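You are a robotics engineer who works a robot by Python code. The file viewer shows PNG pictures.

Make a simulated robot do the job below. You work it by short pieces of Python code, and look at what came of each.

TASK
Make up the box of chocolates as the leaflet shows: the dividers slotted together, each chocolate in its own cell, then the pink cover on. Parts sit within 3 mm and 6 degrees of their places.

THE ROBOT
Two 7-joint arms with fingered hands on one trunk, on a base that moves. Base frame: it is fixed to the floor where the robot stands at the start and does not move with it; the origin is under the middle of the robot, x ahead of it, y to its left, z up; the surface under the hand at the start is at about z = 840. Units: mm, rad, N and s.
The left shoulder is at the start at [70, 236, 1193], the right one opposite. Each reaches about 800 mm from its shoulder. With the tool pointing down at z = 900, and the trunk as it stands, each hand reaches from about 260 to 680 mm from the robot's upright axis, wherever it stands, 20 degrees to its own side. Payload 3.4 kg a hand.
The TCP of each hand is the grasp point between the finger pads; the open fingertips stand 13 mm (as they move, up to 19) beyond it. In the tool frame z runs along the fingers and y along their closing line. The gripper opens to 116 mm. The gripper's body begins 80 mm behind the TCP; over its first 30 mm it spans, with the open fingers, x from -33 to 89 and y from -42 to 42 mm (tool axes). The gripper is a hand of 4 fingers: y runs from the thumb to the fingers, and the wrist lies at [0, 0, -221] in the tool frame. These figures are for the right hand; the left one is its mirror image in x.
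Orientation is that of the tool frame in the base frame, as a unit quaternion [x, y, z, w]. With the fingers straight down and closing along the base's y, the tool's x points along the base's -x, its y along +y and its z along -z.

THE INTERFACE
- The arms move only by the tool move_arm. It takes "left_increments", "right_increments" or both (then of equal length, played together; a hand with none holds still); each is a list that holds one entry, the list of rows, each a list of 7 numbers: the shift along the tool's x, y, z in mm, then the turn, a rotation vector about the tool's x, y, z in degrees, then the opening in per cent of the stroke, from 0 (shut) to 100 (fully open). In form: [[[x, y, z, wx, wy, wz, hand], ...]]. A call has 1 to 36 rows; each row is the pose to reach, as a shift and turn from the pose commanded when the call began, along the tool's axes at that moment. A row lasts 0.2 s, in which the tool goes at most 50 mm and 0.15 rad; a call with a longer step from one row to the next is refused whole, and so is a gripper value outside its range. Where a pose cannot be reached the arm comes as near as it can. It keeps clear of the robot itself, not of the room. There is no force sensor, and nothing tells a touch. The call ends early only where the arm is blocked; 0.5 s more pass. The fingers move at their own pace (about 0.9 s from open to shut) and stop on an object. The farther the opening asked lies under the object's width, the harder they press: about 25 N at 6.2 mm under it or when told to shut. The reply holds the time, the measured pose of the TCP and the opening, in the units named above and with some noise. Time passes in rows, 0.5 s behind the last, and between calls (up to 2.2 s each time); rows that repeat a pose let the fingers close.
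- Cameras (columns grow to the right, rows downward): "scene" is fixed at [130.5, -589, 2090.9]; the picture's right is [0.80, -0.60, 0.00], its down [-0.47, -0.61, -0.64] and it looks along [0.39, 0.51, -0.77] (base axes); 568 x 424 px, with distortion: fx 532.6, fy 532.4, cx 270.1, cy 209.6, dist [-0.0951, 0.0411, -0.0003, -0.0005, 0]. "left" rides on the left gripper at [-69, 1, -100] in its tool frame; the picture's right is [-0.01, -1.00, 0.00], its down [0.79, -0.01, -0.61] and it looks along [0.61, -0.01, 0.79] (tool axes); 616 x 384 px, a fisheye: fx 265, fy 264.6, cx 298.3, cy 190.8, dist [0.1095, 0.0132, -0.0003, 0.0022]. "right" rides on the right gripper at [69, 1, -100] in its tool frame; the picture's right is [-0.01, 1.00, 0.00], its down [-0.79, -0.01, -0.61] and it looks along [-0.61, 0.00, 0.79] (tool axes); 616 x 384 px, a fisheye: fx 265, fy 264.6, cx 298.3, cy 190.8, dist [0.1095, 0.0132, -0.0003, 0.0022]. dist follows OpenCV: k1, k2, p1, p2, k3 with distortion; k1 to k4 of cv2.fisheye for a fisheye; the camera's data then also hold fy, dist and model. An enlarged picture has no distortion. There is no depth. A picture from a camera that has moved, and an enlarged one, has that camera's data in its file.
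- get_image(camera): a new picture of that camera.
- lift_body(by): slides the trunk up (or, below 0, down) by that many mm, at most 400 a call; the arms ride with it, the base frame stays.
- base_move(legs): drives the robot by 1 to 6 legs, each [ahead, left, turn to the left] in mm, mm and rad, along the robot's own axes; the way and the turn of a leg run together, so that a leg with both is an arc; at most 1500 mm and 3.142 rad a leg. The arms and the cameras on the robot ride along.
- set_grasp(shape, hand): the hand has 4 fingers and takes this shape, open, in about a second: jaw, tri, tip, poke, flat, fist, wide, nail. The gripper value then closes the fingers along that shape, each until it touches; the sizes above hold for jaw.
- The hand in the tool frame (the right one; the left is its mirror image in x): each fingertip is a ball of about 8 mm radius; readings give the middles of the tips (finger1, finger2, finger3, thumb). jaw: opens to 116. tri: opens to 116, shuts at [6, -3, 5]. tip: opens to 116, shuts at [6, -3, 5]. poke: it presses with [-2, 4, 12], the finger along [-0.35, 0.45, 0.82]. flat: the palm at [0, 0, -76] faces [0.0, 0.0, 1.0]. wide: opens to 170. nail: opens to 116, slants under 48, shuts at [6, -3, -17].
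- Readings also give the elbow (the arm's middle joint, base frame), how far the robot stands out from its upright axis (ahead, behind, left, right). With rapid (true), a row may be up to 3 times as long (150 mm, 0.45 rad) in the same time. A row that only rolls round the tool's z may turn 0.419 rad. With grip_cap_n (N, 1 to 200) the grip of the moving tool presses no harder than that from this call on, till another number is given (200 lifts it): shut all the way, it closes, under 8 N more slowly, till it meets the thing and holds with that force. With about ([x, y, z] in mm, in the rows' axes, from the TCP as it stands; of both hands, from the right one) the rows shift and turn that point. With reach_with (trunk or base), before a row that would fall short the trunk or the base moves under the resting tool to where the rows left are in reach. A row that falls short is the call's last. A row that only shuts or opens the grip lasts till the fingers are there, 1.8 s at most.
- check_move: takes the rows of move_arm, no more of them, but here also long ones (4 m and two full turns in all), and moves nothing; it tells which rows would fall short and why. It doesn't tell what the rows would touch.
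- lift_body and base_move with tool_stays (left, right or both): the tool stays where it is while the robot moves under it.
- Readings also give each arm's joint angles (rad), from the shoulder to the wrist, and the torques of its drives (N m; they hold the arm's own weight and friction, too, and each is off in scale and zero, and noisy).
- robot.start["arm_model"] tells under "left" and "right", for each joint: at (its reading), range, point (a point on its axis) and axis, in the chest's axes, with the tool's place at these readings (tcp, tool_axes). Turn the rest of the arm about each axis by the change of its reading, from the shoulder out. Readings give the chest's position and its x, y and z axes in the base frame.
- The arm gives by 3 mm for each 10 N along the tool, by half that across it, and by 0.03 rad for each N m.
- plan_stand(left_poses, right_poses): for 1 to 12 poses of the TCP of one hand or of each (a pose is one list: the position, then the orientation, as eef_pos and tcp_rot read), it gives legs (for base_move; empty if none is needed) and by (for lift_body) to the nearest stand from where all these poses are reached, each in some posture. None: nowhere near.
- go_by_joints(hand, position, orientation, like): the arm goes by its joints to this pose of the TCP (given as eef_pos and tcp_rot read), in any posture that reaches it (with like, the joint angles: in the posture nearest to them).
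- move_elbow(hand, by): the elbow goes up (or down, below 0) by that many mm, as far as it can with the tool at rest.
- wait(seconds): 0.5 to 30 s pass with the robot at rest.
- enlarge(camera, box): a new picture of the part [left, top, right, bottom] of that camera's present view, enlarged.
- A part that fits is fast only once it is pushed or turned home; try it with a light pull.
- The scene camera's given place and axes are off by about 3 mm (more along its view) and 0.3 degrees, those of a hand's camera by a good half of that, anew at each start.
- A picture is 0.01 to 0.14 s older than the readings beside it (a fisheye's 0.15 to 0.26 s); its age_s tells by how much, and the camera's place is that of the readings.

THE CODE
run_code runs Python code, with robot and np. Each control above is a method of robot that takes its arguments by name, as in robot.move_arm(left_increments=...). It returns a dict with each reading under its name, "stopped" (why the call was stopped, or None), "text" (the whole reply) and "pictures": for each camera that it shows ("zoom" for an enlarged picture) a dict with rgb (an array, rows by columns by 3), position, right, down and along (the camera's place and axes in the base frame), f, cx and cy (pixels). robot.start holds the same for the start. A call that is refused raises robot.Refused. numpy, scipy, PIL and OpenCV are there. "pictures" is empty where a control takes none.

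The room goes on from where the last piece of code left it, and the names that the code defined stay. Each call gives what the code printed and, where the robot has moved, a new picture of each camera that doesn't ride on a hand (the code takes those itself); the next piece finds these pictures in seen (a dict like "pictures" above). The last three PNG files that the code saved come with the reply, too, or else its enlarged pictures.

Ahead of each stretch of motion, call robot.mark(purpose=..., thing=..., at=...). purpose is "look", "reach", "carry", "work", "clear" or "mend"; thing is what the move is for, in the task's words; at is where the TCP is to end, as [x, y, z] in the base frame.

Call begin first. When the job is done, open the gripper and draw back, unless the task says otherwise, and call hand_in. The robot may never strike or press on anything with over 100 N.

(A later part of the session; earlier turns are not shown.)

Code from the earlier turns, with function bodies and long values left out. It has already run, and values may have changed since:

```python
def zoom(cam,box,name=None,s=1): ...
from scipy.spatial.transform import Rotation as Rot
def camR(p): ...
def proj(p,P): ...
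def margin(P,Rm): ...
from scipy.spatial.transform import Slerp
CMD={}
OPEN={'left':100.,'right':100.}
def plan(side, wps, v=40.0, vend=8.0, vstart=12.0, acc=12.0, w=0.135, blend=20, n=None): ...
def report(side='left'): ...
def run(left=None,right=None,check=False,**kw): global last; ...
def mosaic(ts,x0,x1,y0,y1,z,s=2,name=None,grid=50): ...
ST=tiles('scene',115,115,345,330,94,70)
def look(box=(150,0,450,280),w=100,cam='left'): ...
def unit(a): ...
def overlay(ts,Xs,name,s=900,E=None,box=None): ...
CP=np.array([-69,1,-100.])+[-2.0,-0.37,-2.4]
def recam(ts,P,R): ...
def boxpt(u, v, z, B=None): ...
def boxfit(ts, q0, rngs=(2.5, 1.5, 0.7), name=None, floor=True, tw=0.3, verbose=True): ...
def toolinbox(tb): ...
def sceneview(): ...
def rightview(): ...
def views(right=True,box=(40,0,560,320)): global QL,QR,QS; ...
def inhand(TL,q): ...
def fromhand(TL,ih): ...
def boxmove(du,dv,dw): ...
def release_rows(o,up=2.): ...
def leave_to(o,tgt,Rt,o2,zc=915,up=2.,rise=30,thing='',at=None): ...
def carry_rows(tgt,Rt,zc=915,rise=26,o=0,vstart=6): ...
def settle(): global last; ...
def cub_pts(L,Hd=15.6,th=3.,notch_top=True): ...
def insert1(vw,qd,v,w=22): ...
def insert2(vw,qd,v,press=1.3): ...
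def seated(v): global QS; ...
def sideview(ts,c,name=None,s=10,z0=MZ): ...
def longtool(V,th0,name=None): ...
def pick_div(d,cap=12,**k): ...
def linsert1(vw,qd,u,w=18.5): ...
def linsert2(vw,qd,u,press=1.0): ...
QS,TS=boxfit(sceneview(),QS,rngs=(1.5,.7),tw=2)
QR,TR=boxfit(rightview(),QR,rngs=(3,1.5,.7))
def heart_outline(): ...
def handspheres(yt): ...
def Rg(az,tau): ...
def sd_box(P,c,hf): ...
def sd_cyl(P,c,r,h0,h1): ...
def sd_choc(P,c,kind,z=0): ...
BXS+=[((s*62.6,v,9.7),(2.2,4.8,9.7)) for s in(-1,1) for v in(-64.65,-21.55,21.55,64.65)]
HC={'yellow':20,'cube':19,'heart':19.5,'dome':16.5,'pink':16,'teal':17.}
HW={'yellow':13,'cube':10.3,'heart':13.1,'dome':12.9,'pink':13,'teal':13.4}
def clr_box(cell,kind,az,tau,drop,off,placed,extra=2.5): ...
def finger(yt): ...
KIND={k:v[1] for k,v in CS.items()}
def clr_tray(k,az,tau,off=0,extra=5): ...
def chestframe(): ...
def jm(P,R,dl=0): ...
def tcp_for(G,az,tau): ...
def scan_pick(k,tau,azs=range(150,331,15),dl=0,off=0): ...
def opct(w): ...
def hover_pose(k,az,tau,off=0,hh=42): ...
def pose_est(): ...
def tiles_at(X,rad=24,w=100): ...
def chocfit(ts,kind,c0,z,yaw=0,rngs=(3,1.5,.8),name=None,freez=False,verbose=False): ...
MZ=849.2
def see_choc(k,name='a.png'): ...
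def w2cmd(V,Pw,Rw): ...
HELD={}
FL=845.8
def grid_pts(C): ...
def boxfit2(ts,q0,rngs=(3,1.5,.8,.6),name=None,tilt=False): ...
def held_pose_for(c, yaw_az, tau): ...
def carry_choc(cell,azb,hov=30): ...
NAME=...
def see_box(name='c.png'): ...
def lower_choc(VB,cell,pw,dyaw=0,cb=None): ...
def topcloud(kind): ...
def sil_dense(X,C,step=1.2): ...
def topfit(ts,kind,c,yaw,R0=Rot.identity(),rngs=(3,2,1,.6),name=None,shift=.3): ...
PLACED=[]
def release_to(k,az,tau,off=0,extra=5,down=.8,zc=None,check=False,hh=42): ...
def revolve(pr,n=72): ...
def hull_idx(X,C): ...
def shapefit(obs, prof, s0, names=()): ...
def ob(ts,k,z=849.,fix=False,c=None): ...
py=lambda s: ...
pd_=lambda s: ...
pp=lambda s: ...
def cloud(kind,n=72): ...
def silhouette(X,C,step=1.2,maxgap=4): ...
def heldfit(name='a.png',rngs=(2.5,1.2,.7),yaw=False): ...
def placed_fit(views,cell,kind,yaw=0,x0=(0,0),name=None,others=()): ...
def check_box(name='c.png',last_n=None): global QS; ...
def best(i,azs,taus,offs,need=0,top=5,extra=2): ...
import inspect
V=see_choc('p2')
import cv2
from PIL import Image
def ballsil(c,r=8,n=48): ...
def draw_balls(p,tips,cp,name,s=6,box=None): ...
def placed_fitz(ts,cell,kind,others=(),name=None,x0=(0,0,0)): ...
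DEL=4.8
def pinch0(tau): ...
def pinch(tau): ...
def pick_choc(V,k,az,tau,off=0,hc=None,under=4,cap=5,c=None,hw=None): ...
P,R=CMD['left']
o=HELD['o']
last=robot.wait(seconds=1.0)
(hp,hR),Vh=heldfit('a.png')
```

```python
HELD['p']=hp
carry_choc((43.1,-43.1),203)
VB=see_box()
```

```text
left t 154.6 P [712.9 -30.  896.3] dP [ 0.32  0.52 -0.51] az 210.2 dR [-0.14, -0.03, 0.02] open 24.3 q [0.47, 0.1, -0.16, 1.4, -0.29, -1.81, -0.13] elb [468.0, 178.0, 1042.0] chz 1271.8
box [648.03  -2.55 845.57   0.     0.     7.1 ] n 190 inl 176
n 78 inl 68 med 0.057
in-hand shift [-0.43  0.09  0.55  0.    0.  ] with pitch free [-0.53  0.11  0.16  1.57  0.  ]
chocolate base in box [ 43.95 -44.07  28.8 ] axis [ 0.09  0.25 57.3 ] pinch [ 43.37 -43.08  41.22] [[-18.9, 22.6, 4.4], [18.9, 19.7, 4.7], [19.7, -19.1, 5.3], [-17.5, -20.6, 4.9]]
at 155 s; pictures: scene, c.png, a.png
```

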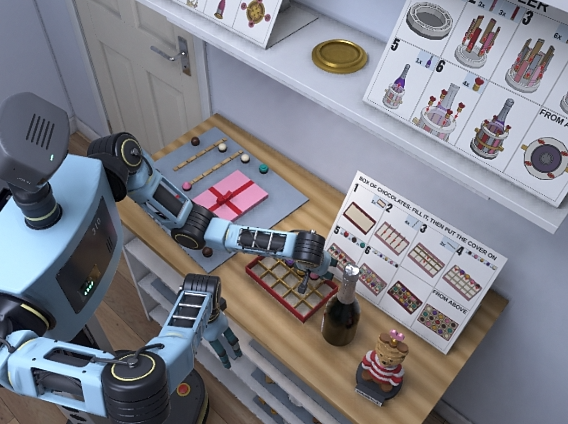

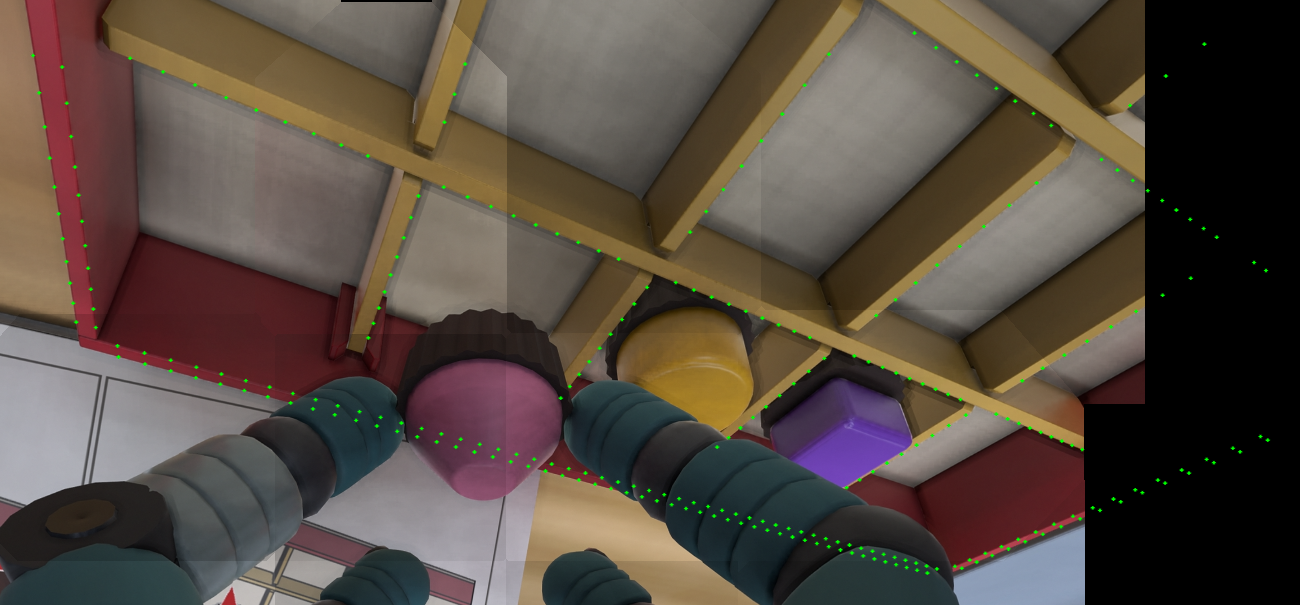

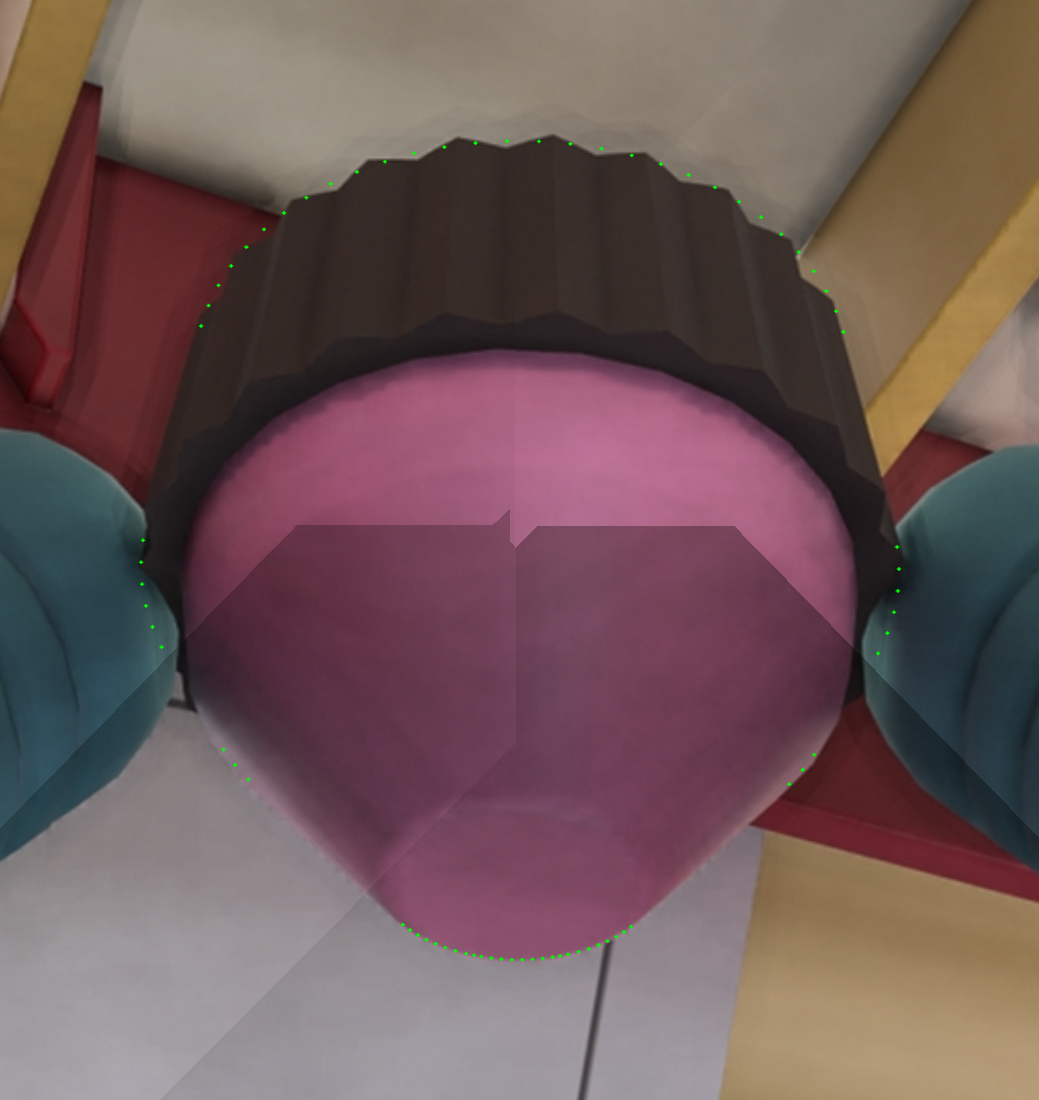

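```python
print(BXS)
exec(inspect.getsource(clr_box).replace('pinch(tau)','pinch0(tau)')); exec(inspect.getsource(clr_tray).replace('pinch(tau)','pinch0(tau)'))
POS={(43.1,0):(40.9,-.5),(43.1,43.1):(41.6,43.5)}
def clr2(G,az,tau,yt,det=False):
    R=Rg(az,tau); H=handspheres(yt); P=R.apply(H[:,:3]-pinch0(tau))+np.array(G,float)
    a=[(sd_box(P,np.array(c),np.array(hf))-H[:,3]).min() for c,hf in BXS]; b=[(sd_choc(P,np.array(POS.get(c,c)),k)-H[:,3]).min() for c,k,_ in PLACED]
    return (round(min(a),1),round(min(b),1)) if det else min(a+b)
for az in (203,208,213):
  for pw in (23.5,24.5,25.5):
    print(az,pw,[clr2((43.1,-43.1,pw),az,25,yt,True) for yt in (21.5,23.2,24.2)])
```

```text
[((-66.2, 0, 14.15), (1.45, 110.75, 14.15)), ((66.2, 0, 14.15), (1.45, 110.75, 14.15)), ((0, -109.3, 14.15), (67.6, 1.45, 14.15)), ((0, 109.3, 14.15), (67.6, 1.45, 14.15)), ((0, -64.65, 7.7), (64.2, 1.5, 7.7)), ((0, -21.55, 7.7), (64.2, 1.5, 7.7)), ((0, 21.55, 7.7), (64.2, 1.5, 7.7)), ((0, 64.65, 7.7), (64.2, 1.5, 7.7)), ((-21.55, 0, 7.7), (1.5, 107.2, 7.7)), ((21.55, 0, 7.7), (1.5, 107.2, 7.7)), ((-62.6, -64.65, 9.7), (2.2, 4.8, 9.7)), ((-62.6, -21.55, 9.7), (2.2, 4.8, 9.7)), ((-62.6, 21.55, 9.7), (2.2, 4.8, 9.7)), ((-62.6, 64.65, 9.7), (2.2, 4.8, 9.7)), ((62.6, -64.65, 9.7), (2.2, 4.8, 9.7)), ((62.6, -21.55, 9.7), (2.2, 4.8, 9.7)), ((62.6, 21.55, 9.7), (2.2, 4.8, 9.7)), ((62.6, 64.65, 9.7), (2.2, 4.8, 9.7))]
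203 23.5 [(np.float64(-0.4), np.float64(1.8)), (np.float64(-0.4), np.float64(0.7)), (np.float64(-0.4), np.float64(0.0))]
203 24.5 [(np.float64(0.6), np.float64(2.0)), (np.float64(0.6), np.float64(0.9)), (np.float64(0.6), np.float64(0.2))]
203 25.5 [(np.float64(1.6), np.float64(2.3)), (np.float64(1.6), np.float64(1.2)), (np.float64(1.6), np.float64(0.5))]
208 23.5 [(np.float64(-0.4), np.float64(3.3)), (np.float64(-0.4), np.float64(2.3)), (np.float64(-0.8), np.float64(1.8))]
208 24.5 [(np.float64(0.6), np.float64(3.5)), (np.float64(0.2), np.float64(2.5)), (np.float64(-0.2), np.float64(1.9))]
208 25.5 [(np.float64(1.4), np.float64(3.8)), (np.float64(0.8), np.float64(2.6)), (np.float64(0.3), np.float64(2.0))]
213 23.5 [(np.float64(-1.1), np.float64(5.0)), (np.float64(-1.8), np.float64(4.2)), (np.float64(-2.2), np.float64(3.7))]
213 24.5 [(np.float64(-0.4), np.float64(5.1)), (np.float64(-1.1), np.float64(4.2)), (np.float64(-1.6), np.float64(3.7))]
213 25.5 [(np.float64(-0.0), np.float64(5.2)), (np.float64(-1.0), np.float64(4.2)), (np.float64(-1.6), np.float64(3.7))]
at 155 s; pictures: none, as the robot has not moved
```

```python
lower_choc(VB,(43.1,-43.1),24.0,cb=np.array([43.7,-43.9,VB['cb'][2]]))
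VB2=see_box()
```

```text
left t 156.3 P [709.2 -30.2 883.6] dP [-2.7  -0.48  4.01] az 210.1 dR [-0.23, -0.05, -0.11] open 24.5 q [0.46, 0.09, -0.16, 1.36, -0.29, -1.77, -0.11] elb [468.0, 181.0, 1039.0] chz 1273.4
box [645.9   -2.91 847.18   0.     0.     7.05] n 198 inl 180
n 79 inl 71 med 0.070
in-hand shift [-0.3   0.33  0.27  0.    0.  ] with pitch free [-0.45  0.33 -0.22  2.01  0.  ]
chocolate base in box [ 42.67 -43.57  14.89] axis [ 0.1   0.14 57.3 ] pinch [ 42.   -42.39  27.  ] [[-18.9, 22.6, 4.4], [18.9, 19.7, 4.7], [19.7, -19.1, 5.3], [-17.5, -20.6, 4.9]]
at 157 s; pictures: scene, c.png, a.png
```

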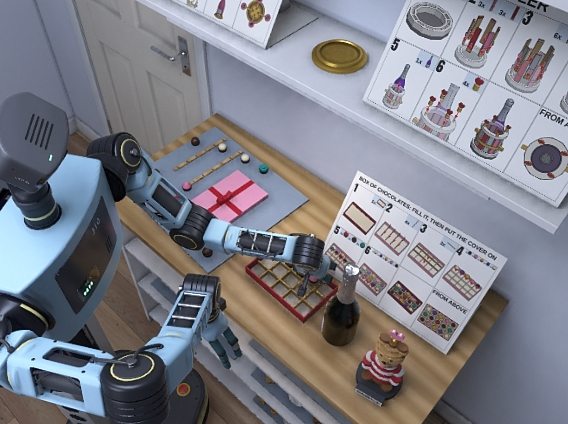

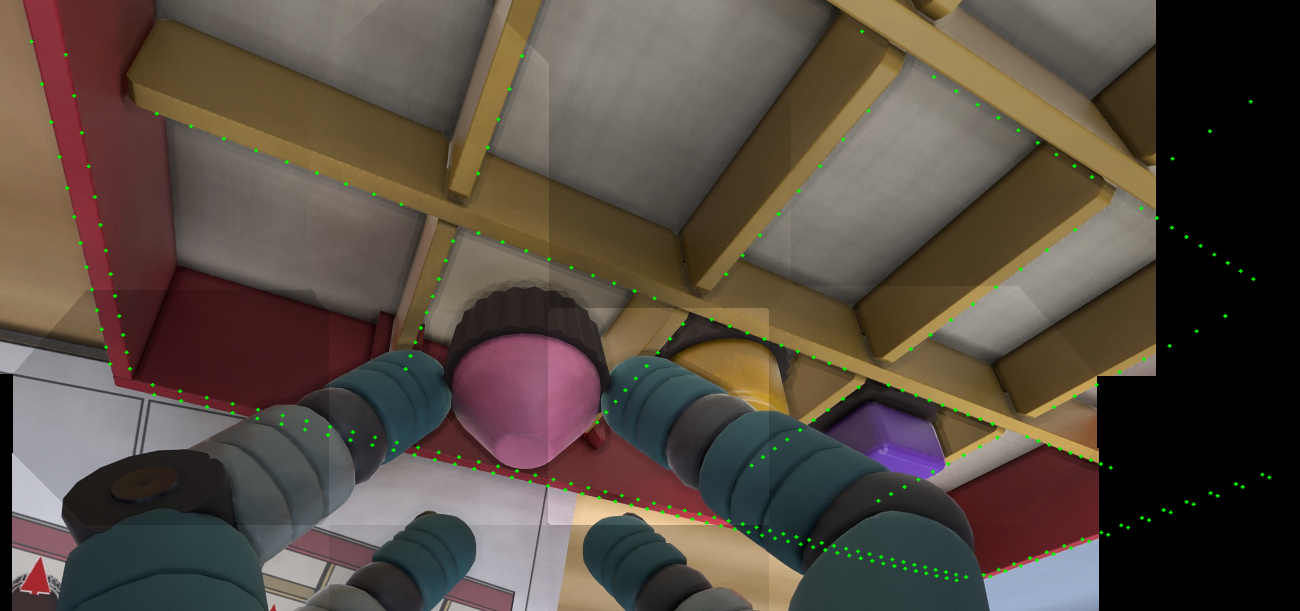

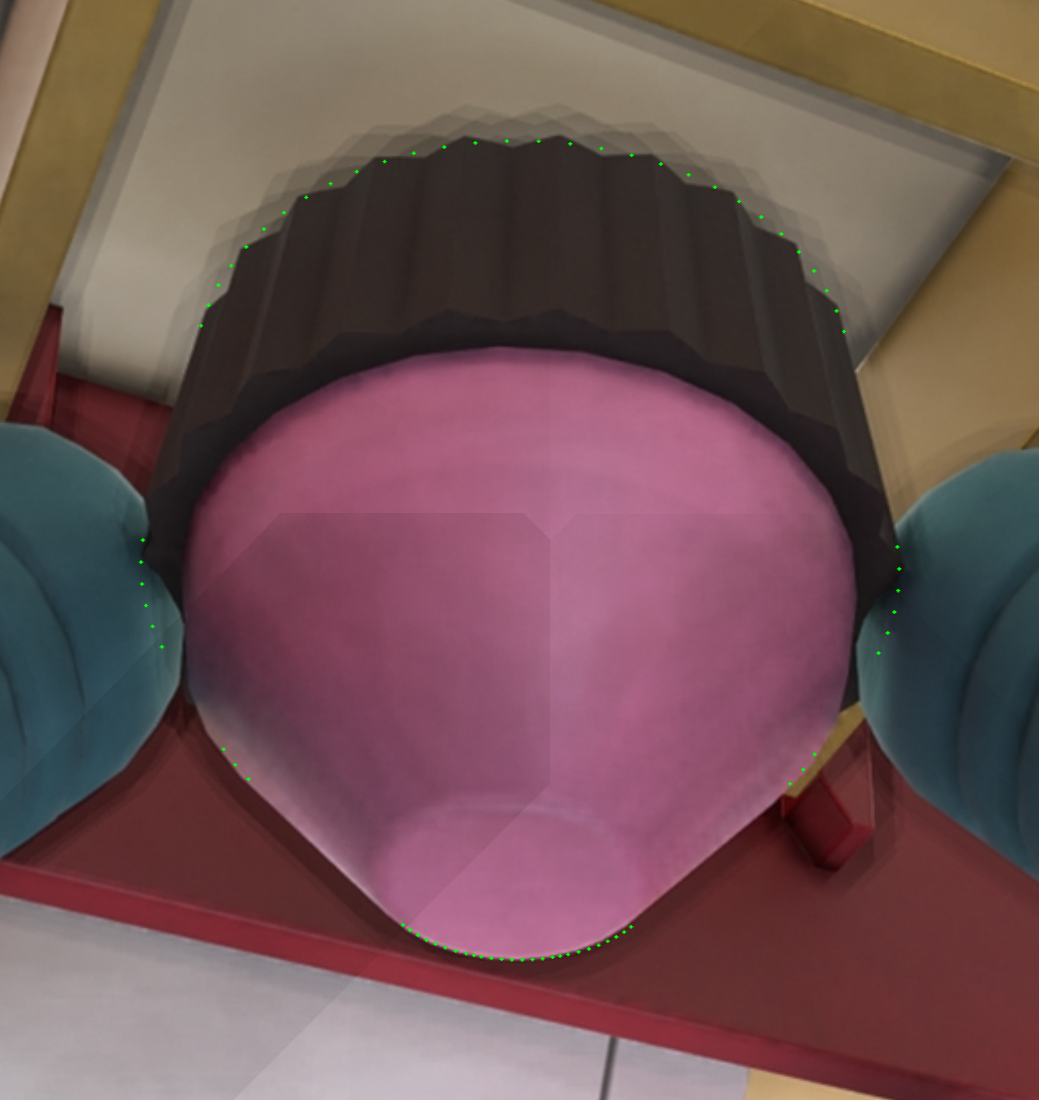

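```python
print({k:last[k] for k in last if k.startswith('left') or 'chest' in k or 'trunk' in k}); report()
a=zoom('left',[215,95,295,175],'a.png'); b=zoom('left',[305,95,385,175],'b.png')
z=zoom('right',[0,0,616,384]); 
pr=robot.get_image(camera='right')['pictures']['right']; uv=proj(pr,boxpt(43,-43,FL+30)); print(uv)
z=zoom('right',[float(uv[0]-35),float(uv[1]-25),float(uv[0]+35),float(uv[1]+25)],'c.png',2)
```

```text
{'left_eef_pos': [709.2, -30.3, 883.4], 'left_tcp_rot': [0.943, 0.253, 0.208, -0.055], 'left_opening': 24.7, 'left_shape': 'tip', 'left_fingertips': [[-18.9, 22.6, 4.4], [18.9, 19.7, 4.7], [19.7, -19.1, 5.3], [-17.5, -20.6, 4.9]], 'left_joint angles': [0.463, 0.091, -0.159, 1.36, -0.286, -1.772, -0.115], 'left_joint torques': [7.62, -0.59, -0.13, 2.71, 0.4, 0.11, 0.15], 'left_elbow': [467.2, 182.0, 1040.1], 'trunk travel left (down, up)': [-780.0, 160.0], 'chest position': [134.0, 186.0, 1273.3], 'chest axes': [[0.6308, -0.7759, -0.0019], [0.7759, 0.6308, -0.0002], [0.0013, -0.0014, 1.0]]}
left t 156.9 P [709.2 -30.3 883.4] dP [-2.7  -0.58  3.81] az 210.1 dR [-0.15, 0.08, -0.08] open 24.7 q [0.46, 0.09, -0.16, 1.36, -0.29, -1.77, -0.12] elb [467.0, 182.0, 1040.0] chz 1273.3
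[272.47 323.53]
at 157 s; pictures: a.png, b.png, c.png
```

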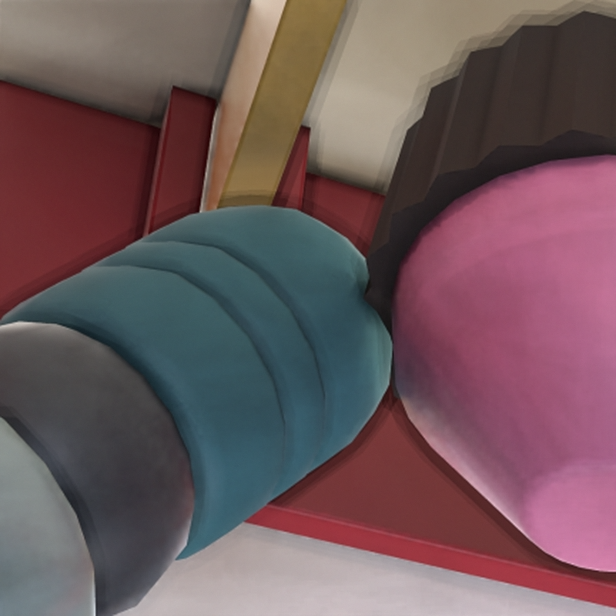

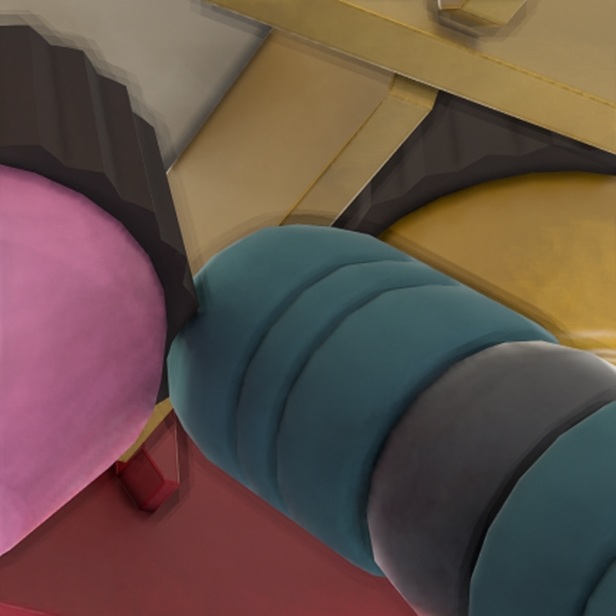

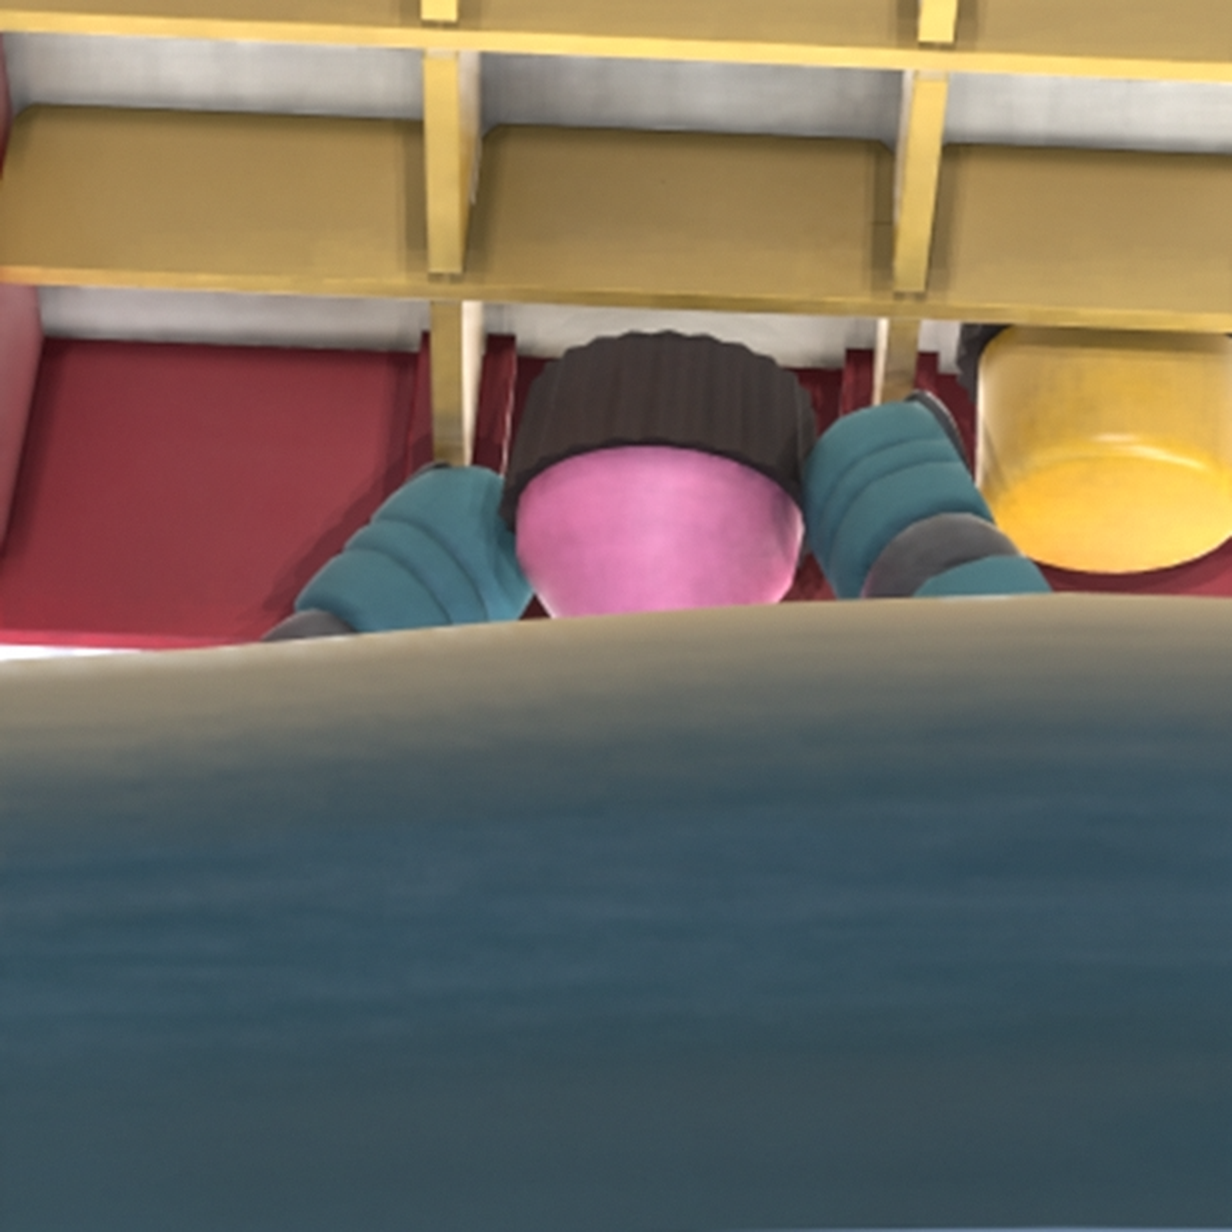

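```python
print(QR)
tr=rightview()
```

```text
[650.46  -2.02 843.75  -0.08   0.13   7.12]
at 157 s; pictures: 1200_zoom.png, 1201_zoom.png, 1202_zoom.png
```

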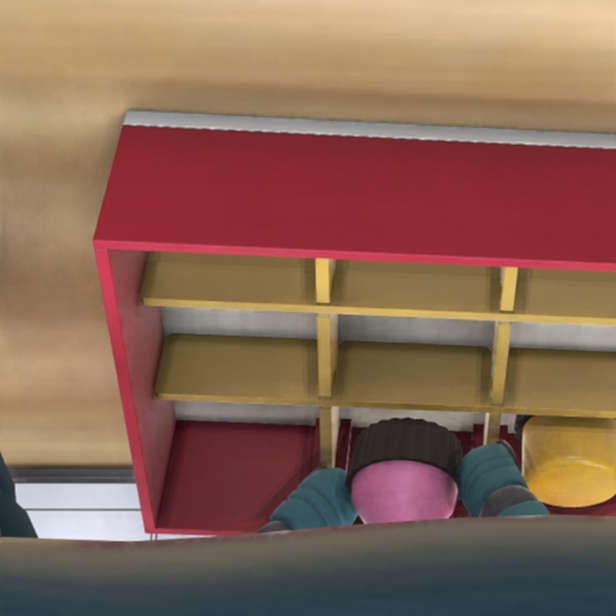

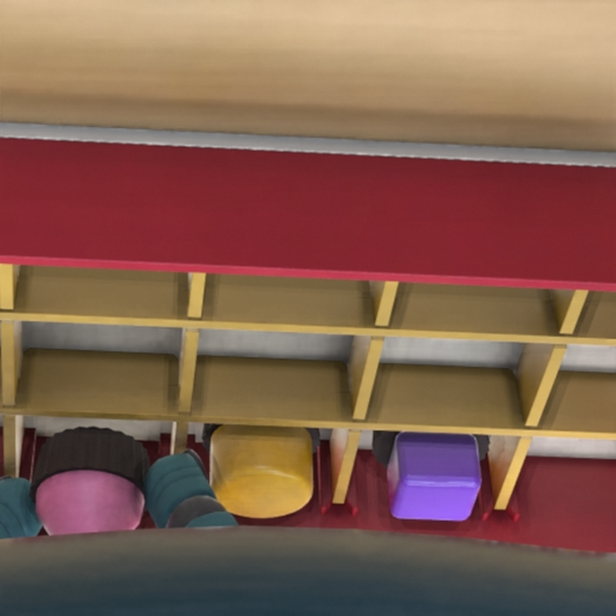

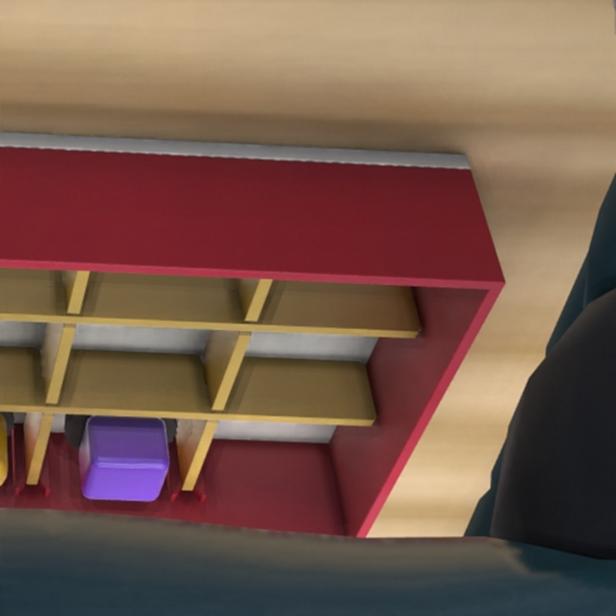

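```python
QR,TR=boxfit(tr,QR,rngs=(2,1,.7)); print(QR)
QS,TS=boxfit(sceneview(),QS,rngs=(2,1,.7),tw=2); print(QS)
Pt,Rt=toolinbox(VB2['TL'])
def sil_ball(C,c,r=7.6,n=40):
    d=np.array(c)-C; L=np.linalg.norm(d); e=d/L; a=unit(np.cross(e,[0,0,1])); b=np.cross(e,a); t=np.linspace(0,2*np.pi,n,endpoint=False)
    return C+e*(L-r*r/L)+r*np.sqrt(1-r*r/L/L)*(np.cos(t)[:,None]*a+np.sin(t)[:,None]*b)
def ov2(ts,sets,name,pad=.25):
    C=ts[0]['position']; M=camR(ts[0]); X=(np.concatenate([s for s,_ in sets])-C)@M.T; x=X[:,0]/X[:,2]; y=X[:,1]/X[:,2]; w=max(np.ptp(x),np.ptp(y))*pad
    box=(x.min()-w,x.max()+w,y.min()-w,y.max()+w); overlay(ts,[np.array([[9,9,1.]])],name,box=box); im=np.array(Image.open(name)); s=min(1300/(box[1]-box[0]),1100/(box[3]-box[2]))
    for S,col in sets:
        X=(S-C)@M.T
        for a,b in zip(X[:,0]/X[:,2],X[:,1]/X[:,2]): cv2.circle(im,(int((a-box[0])*s*8),int((b-box[2])*s*8)),14,col,-1,cv2.LINE_AA,3)
    Image.fromarray(im).save(name)
for ts,name in((TR,'a.png'),(TS,'b.png')):
    C=ts[0]['position']; sets=[]
    for dl,col in((4.8,(0,255,0)),(0,(255,0,0))):
        for x in (-19,19):
          for y in ((22.4,-20.4) if x<0 else (19.4,-19.4)):
            q=np.array([x,y,4.7]); q0=np.array([x,0,4.7]); c=Pt+Rt.apply(q-dl*unit(q0-CP)); sets.append((sil_ball(C,c),col))
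            if name=='a.png' and x<0: print(dl,c)
    P_,T_=silhouette(cloud('pink'),C-VB2['cb']); sets.append((P_+VB2['cb'],(0,255,255)))
    ov2(ts,sets,name)
```

```text
n 276 inl 269 med 0.045
[650.86  -0.48 842.84   0.05   0.21   7.09]
n 212 inl 210 med 0.051
[646.15  -3.74 841.28   0.     0.04   7.1 ]
4.8 [ 50.74 -63.02  27.04]
4.8 [ 34.04 -23.61  26.97]
0 [ 54.15 -61.55  24.  ]
0 [ 37.45 -22.14  23.94]
at 157 s; pictures: a.png, b.png
```

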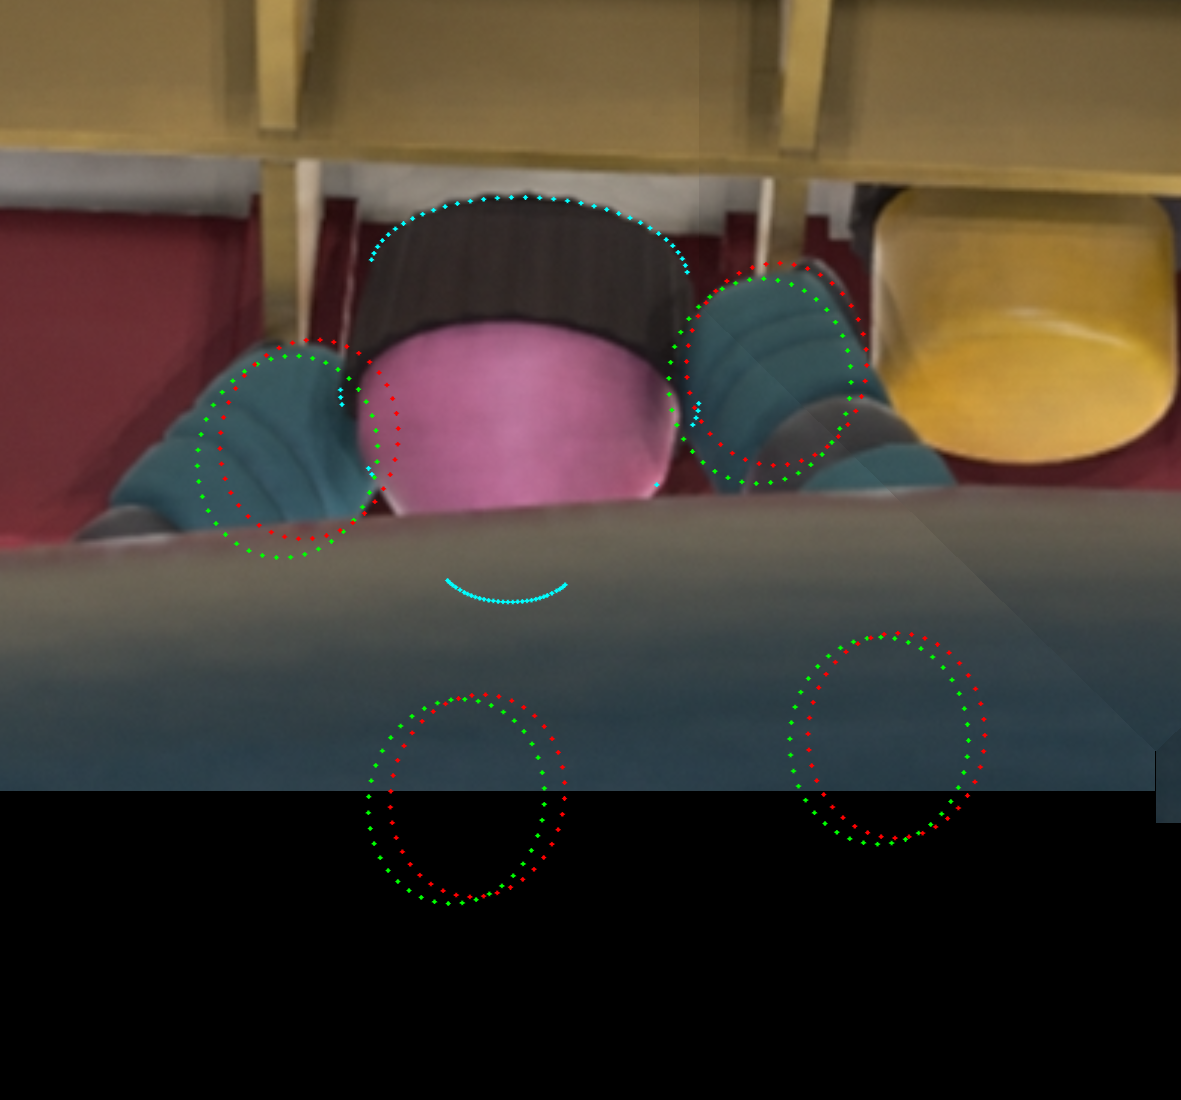

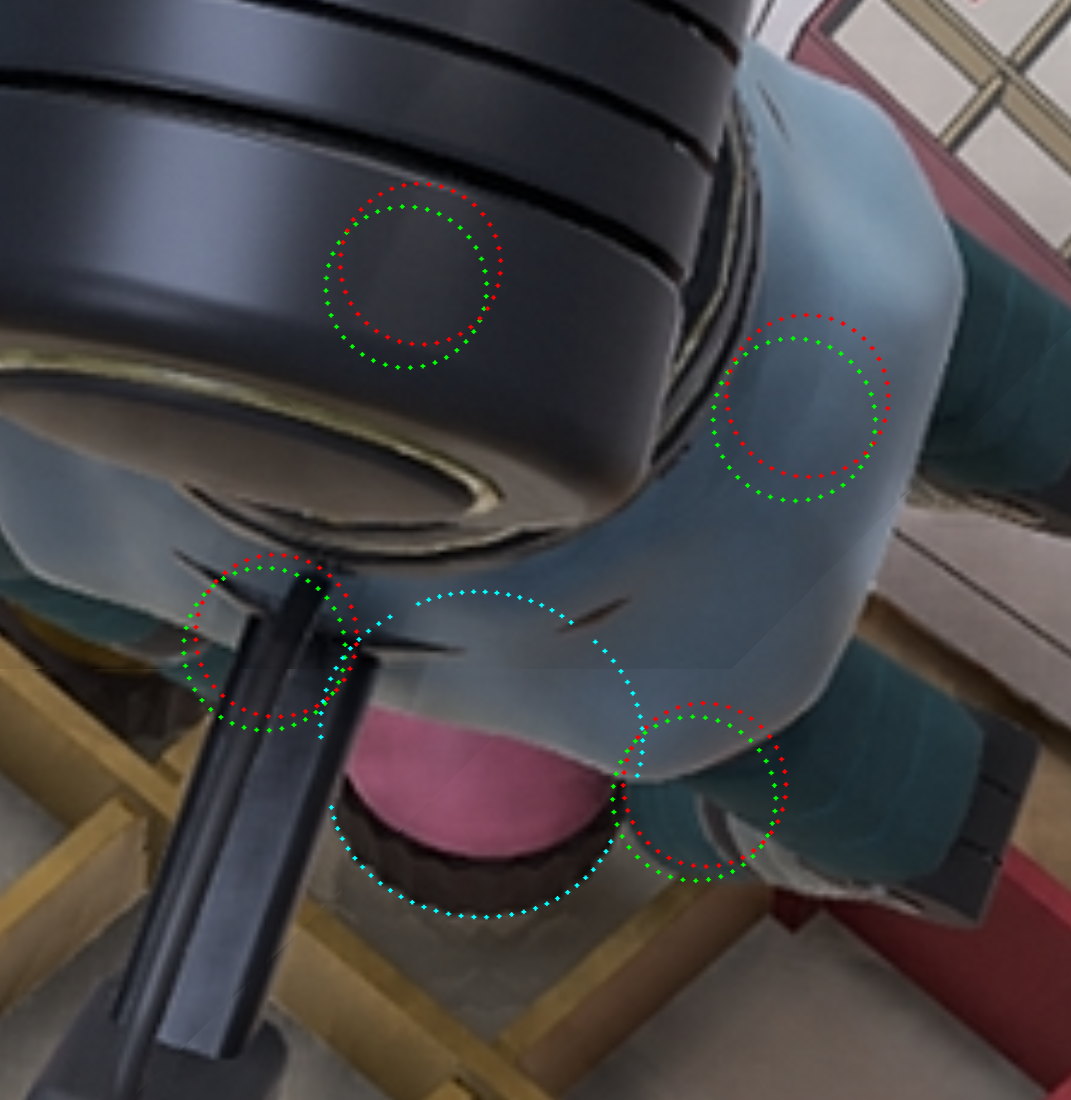

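```python
DEL=0.6
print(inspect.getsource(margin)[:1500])
PL0=PLACED; PLACED=PLACED+[((43.1,-43.1),'pink',0)]
def minw(cell,az,tau,off,yts=(21.3,23.3),need=0):
    lean=np.sign(tau)*np.array([np.cos(np.radians(az)),np.sin(np.radians(az))])
    for w in np.arange(23,42,.5):
        if min(clr2((*(np.array(cell)+lean*off),w),az,tau,yt) for yt in yts)>=need: return float(w)
for tau in (25,35):
    for az in (215,225,235,135,45):
        print(tau,az,[minw((43.1,86.2),az,tau,off) for off in (0,1,2,3,4,5)])
PLACED=PL0
for k in ('w1','w2'): scan_pick(k,35,range(180,271,15))
for az in (225,): print(jm(*tcp_for(boxpt(43.1,86.2,FL+30),az+7,35)))
```

```text
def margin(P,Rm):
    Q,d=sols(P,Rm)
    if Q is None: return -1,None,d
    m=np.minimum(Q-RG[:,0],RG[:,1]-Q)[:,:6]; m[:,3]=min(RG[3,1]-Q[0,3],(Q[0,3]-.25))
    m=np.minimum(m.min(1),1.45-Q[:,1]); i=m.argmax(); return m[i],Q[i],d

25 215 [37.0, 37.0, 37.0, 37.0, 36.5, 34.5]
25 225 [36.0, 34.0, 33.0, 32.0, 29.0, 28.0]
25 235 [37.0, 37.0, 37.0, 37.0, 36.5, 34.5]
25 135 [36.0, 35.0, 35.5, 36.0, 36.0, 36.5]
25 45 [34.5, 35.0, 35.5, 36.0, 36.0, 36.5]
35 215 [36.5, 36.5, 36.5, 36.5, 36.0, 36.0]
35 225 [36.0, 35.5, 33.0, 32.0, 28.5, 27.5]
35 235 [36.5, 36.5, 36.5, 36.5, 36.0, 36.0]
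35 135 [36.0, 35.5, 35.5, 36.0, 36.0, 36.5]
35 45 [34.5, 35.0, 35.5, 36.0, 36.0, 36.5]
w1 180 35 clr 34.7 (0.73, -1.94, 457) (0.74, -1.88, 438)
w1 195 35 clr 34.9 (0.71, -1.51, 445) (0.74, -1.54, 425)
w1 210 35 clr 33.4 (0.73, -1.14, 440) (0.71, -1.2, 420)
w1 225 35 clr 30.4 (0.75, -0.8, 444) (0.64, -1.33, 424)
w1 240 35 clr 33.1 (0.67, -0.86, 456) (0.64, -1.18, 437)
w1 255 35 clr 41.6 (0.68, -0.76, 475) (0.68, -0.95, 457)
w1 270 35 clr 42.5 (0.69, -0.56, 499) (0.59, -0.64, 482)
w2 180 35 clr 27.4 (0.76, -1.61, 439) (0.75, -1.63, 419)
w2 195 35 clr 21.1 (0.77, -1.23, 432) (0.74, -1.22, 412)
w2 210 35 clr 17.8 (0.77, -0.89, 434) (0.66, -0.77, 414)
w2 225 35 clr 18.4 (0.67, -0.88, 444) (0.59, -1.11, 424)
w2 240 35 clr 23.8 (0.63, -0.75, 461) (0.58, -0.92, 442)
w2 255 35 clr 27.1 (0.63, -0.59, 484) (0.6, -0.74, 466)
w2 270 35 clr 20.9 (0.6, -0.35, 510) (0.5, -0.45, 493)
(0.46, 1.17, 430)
at 157 s; pictures: none, as the robot has not moved
```

```python
def release_to(k,az,tau,off=0,extra=5,down=0,zc=None,check=False,hh=42,dxy=(0,0),o2=None,T=None):
    P,R=CMD['left']; o=opct(2*HELD.get('hw',HW[HELD['kind']])+extra); P1=P+[dxy[0],dxy[1],-down]
    rows=[(P1,R,HELD['o'])]*2+[(P1,R,o)] if (down or any(dxy)) else [(P,R,o)]
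    keep=CMD['left'],OPEN['left']; CMD['left']=(P1,R); OPEN['left']=o
    T,Rt=T or hover_pose(k,az,tau,off,hh); o2=o2 or opct(2*HW[KIND[k]]+12); d=unit((T-P1)*[1,1,0]); sl=Slerp([0,1],Rot.concatenate([R,Rt]))
    zc=zc or max(P1[2]+36,T[2]+12); A=P1+d*25; A[2]=zc; B=T-d*30; B[2]=zc
    rows+=plan('left',[(P1+[0,0,22],R,o),(A,sl(.04),o),(B,sl(.96),o2),(T,Rt,o2)],vstart=6,vend=5,blend=12)
    CMD['left'],OPEN['left']=keep
    if check: run(rows,check=True); return
    robot.mark(purpose='reach',thing=NAME.get(k,k)+(' chocolate' if k in NAME else ''),at=(T-[0,0,24]).tolist())
    run(rows)
release_to('w1',232,25,off=3.5,extra=3,down=-3.4)
PLACED.append(((43.1,-43.1),'pink',0))
check_box()
V=see_choc('w1')
```

```text
left t 162.6 P [796.2 546.  902.4] dP [ 0.86  0.47 -0.71] az 231.7 dR [-0.07, -0.17, -0.43] open 35.7 q [-0.37, 0.51, 1.12, 1.55, 0.25, -1.5, -0.77] elb [436.0, 435.0, 1057.0] chz 1272.8
scene box [645.73  -4.05 841.93  -0.09   0.17   7.14]
yellow [43.  0.] off [-2.18  0.94] |2.4|  58 58
cube [43. 43.] off [-1.47  0.68] |1.6| yaw 0.3 71 95
pink [ 43. -43.] off [ 1.08 -1.05] |1.5|  38 58
w1 fit [787.31 536.56 849.2    0.46] free z [787.1  536.32 849.53   0.46] 82 82 expected [787.83 535.91   0.46]
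at 163 s; pictures: scene, c.png, a.png
```

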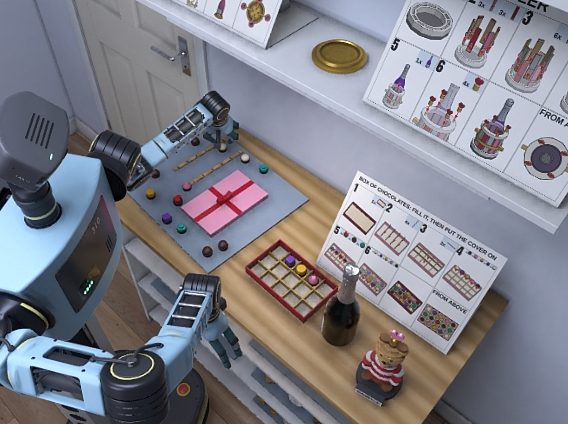

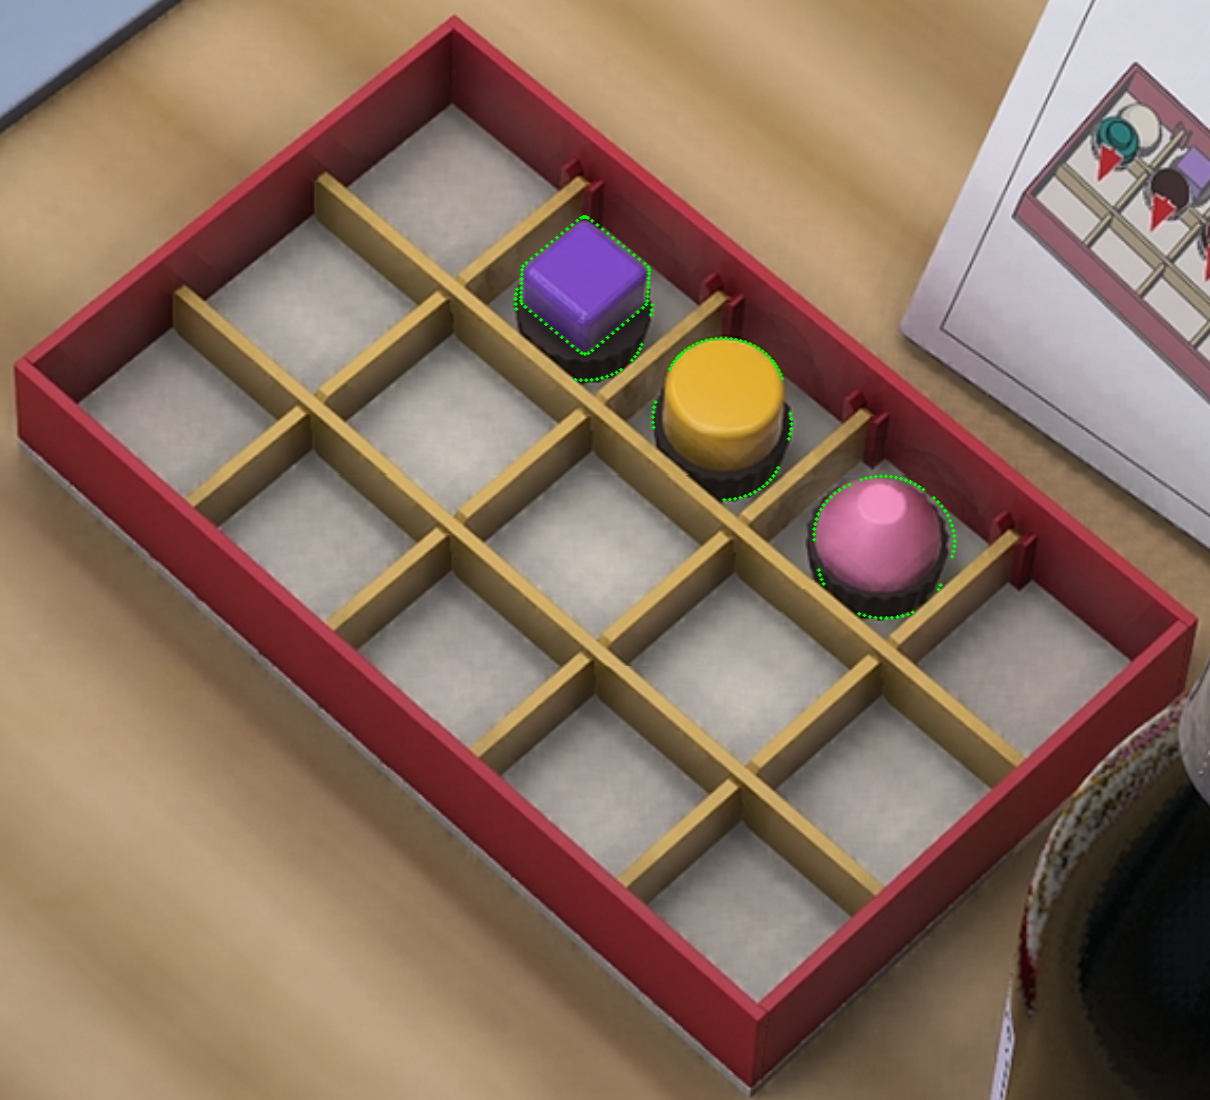

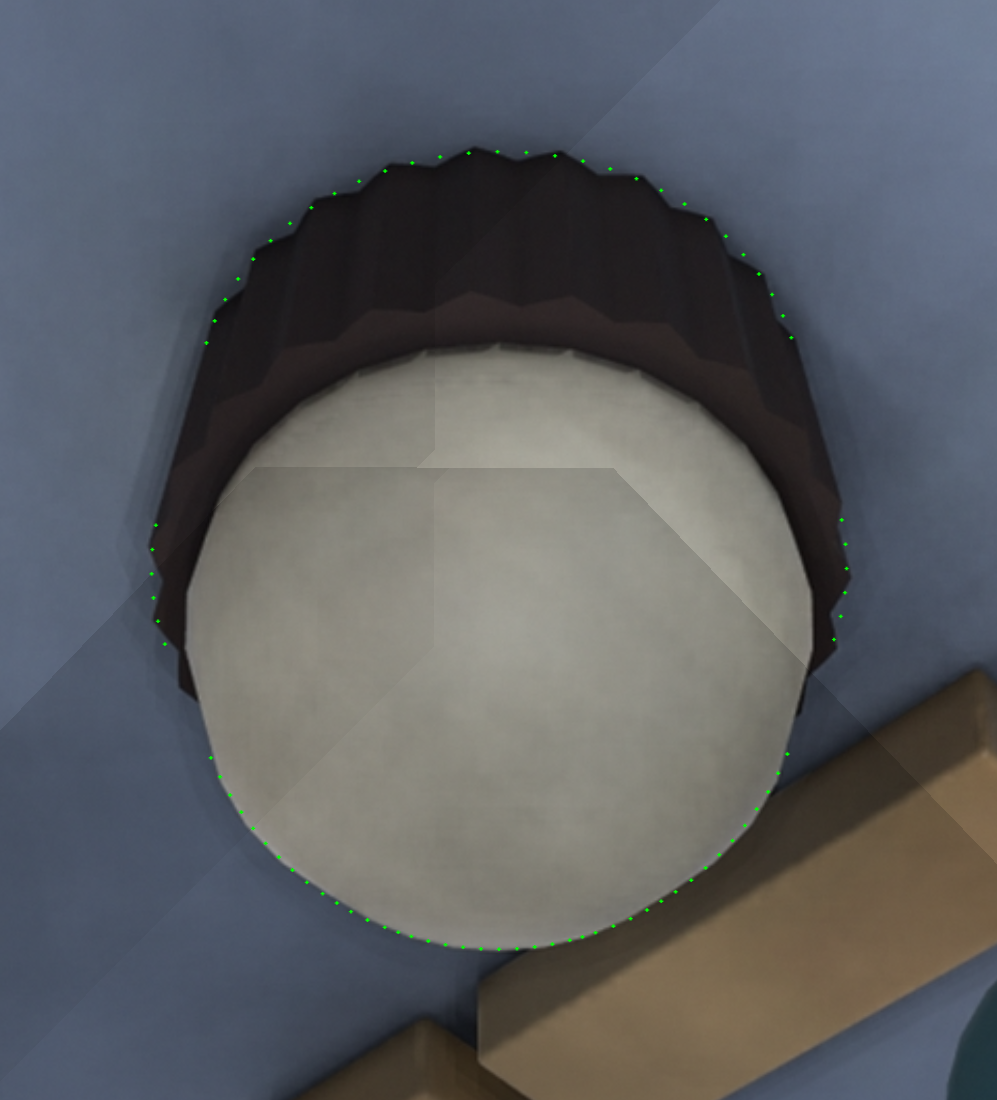

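```python
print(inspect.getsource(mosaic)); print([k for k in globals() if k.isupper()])
W=look((200,60,460,260),130); tw=recam(W['ts'],*V['pose'])
mosaic(tw,740,860,490,610,MZ,s=8,name='a.png',grid=20)
mosaic(ST,640,900,400,660,MZ+3,s=4,name='b.png',grid=20)
```

```text
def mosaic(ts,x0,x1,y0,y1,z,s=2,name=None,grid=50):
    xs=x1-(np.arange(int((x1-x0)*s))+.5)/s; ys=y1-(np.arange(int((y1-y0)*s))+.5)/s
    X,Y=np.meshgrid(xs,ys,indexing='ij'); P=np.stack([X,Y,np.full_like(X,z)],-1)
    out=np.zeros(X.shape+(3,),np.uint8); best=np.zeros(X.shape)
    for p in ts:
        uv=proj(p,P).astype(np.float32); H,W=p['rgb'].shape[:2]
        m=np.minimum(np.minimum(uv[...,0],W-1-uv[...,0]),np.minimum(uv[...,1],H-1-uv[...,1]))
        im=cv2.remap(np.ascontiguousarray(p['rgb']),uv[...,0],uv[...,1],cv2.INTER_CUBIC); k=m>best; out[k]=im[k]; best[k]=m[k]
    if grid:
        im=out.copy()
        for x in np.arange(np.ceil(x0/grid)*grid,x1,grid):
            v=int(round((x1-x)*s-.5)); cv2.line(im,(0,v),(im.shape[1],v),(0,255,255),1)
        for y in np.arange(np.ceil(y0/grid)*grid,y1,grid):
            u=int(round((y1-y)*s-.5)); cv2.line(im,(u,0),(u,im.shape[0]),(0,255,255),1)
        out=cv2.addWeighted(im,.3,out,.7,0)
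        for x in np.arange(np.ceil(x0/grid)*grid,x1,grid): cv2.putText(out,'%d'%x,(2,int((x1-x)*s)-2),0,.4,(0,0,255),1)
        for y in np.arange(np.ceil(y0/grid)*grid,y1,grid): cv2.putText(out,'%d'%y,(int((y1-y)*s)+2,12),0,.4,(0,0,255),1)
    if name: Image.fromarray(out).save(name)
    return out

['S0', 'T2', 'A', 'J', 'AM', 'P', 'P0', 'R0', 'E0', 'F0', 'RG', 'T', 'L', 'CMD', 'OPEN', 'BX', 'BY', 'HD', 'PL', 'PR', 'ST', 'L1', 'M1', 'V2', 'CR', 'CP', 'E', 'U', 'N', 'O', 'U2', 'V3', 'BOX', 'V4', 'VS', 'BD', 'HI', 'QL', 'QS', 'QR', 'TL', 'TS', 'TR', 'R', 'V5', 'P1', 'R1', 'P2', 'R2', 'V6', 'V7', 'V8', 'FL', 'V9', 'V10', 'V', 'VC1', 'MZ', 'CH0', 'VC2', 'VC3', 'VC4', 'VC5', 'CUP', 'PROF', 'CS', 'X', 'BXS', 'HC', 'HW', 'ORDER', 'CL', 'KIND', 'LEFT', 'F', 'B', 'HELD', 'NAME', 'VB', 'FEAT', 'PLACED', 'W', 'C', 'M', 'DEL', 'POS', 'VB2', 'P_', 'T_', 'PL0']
at 163 s; pictures: a.png, b.png
```

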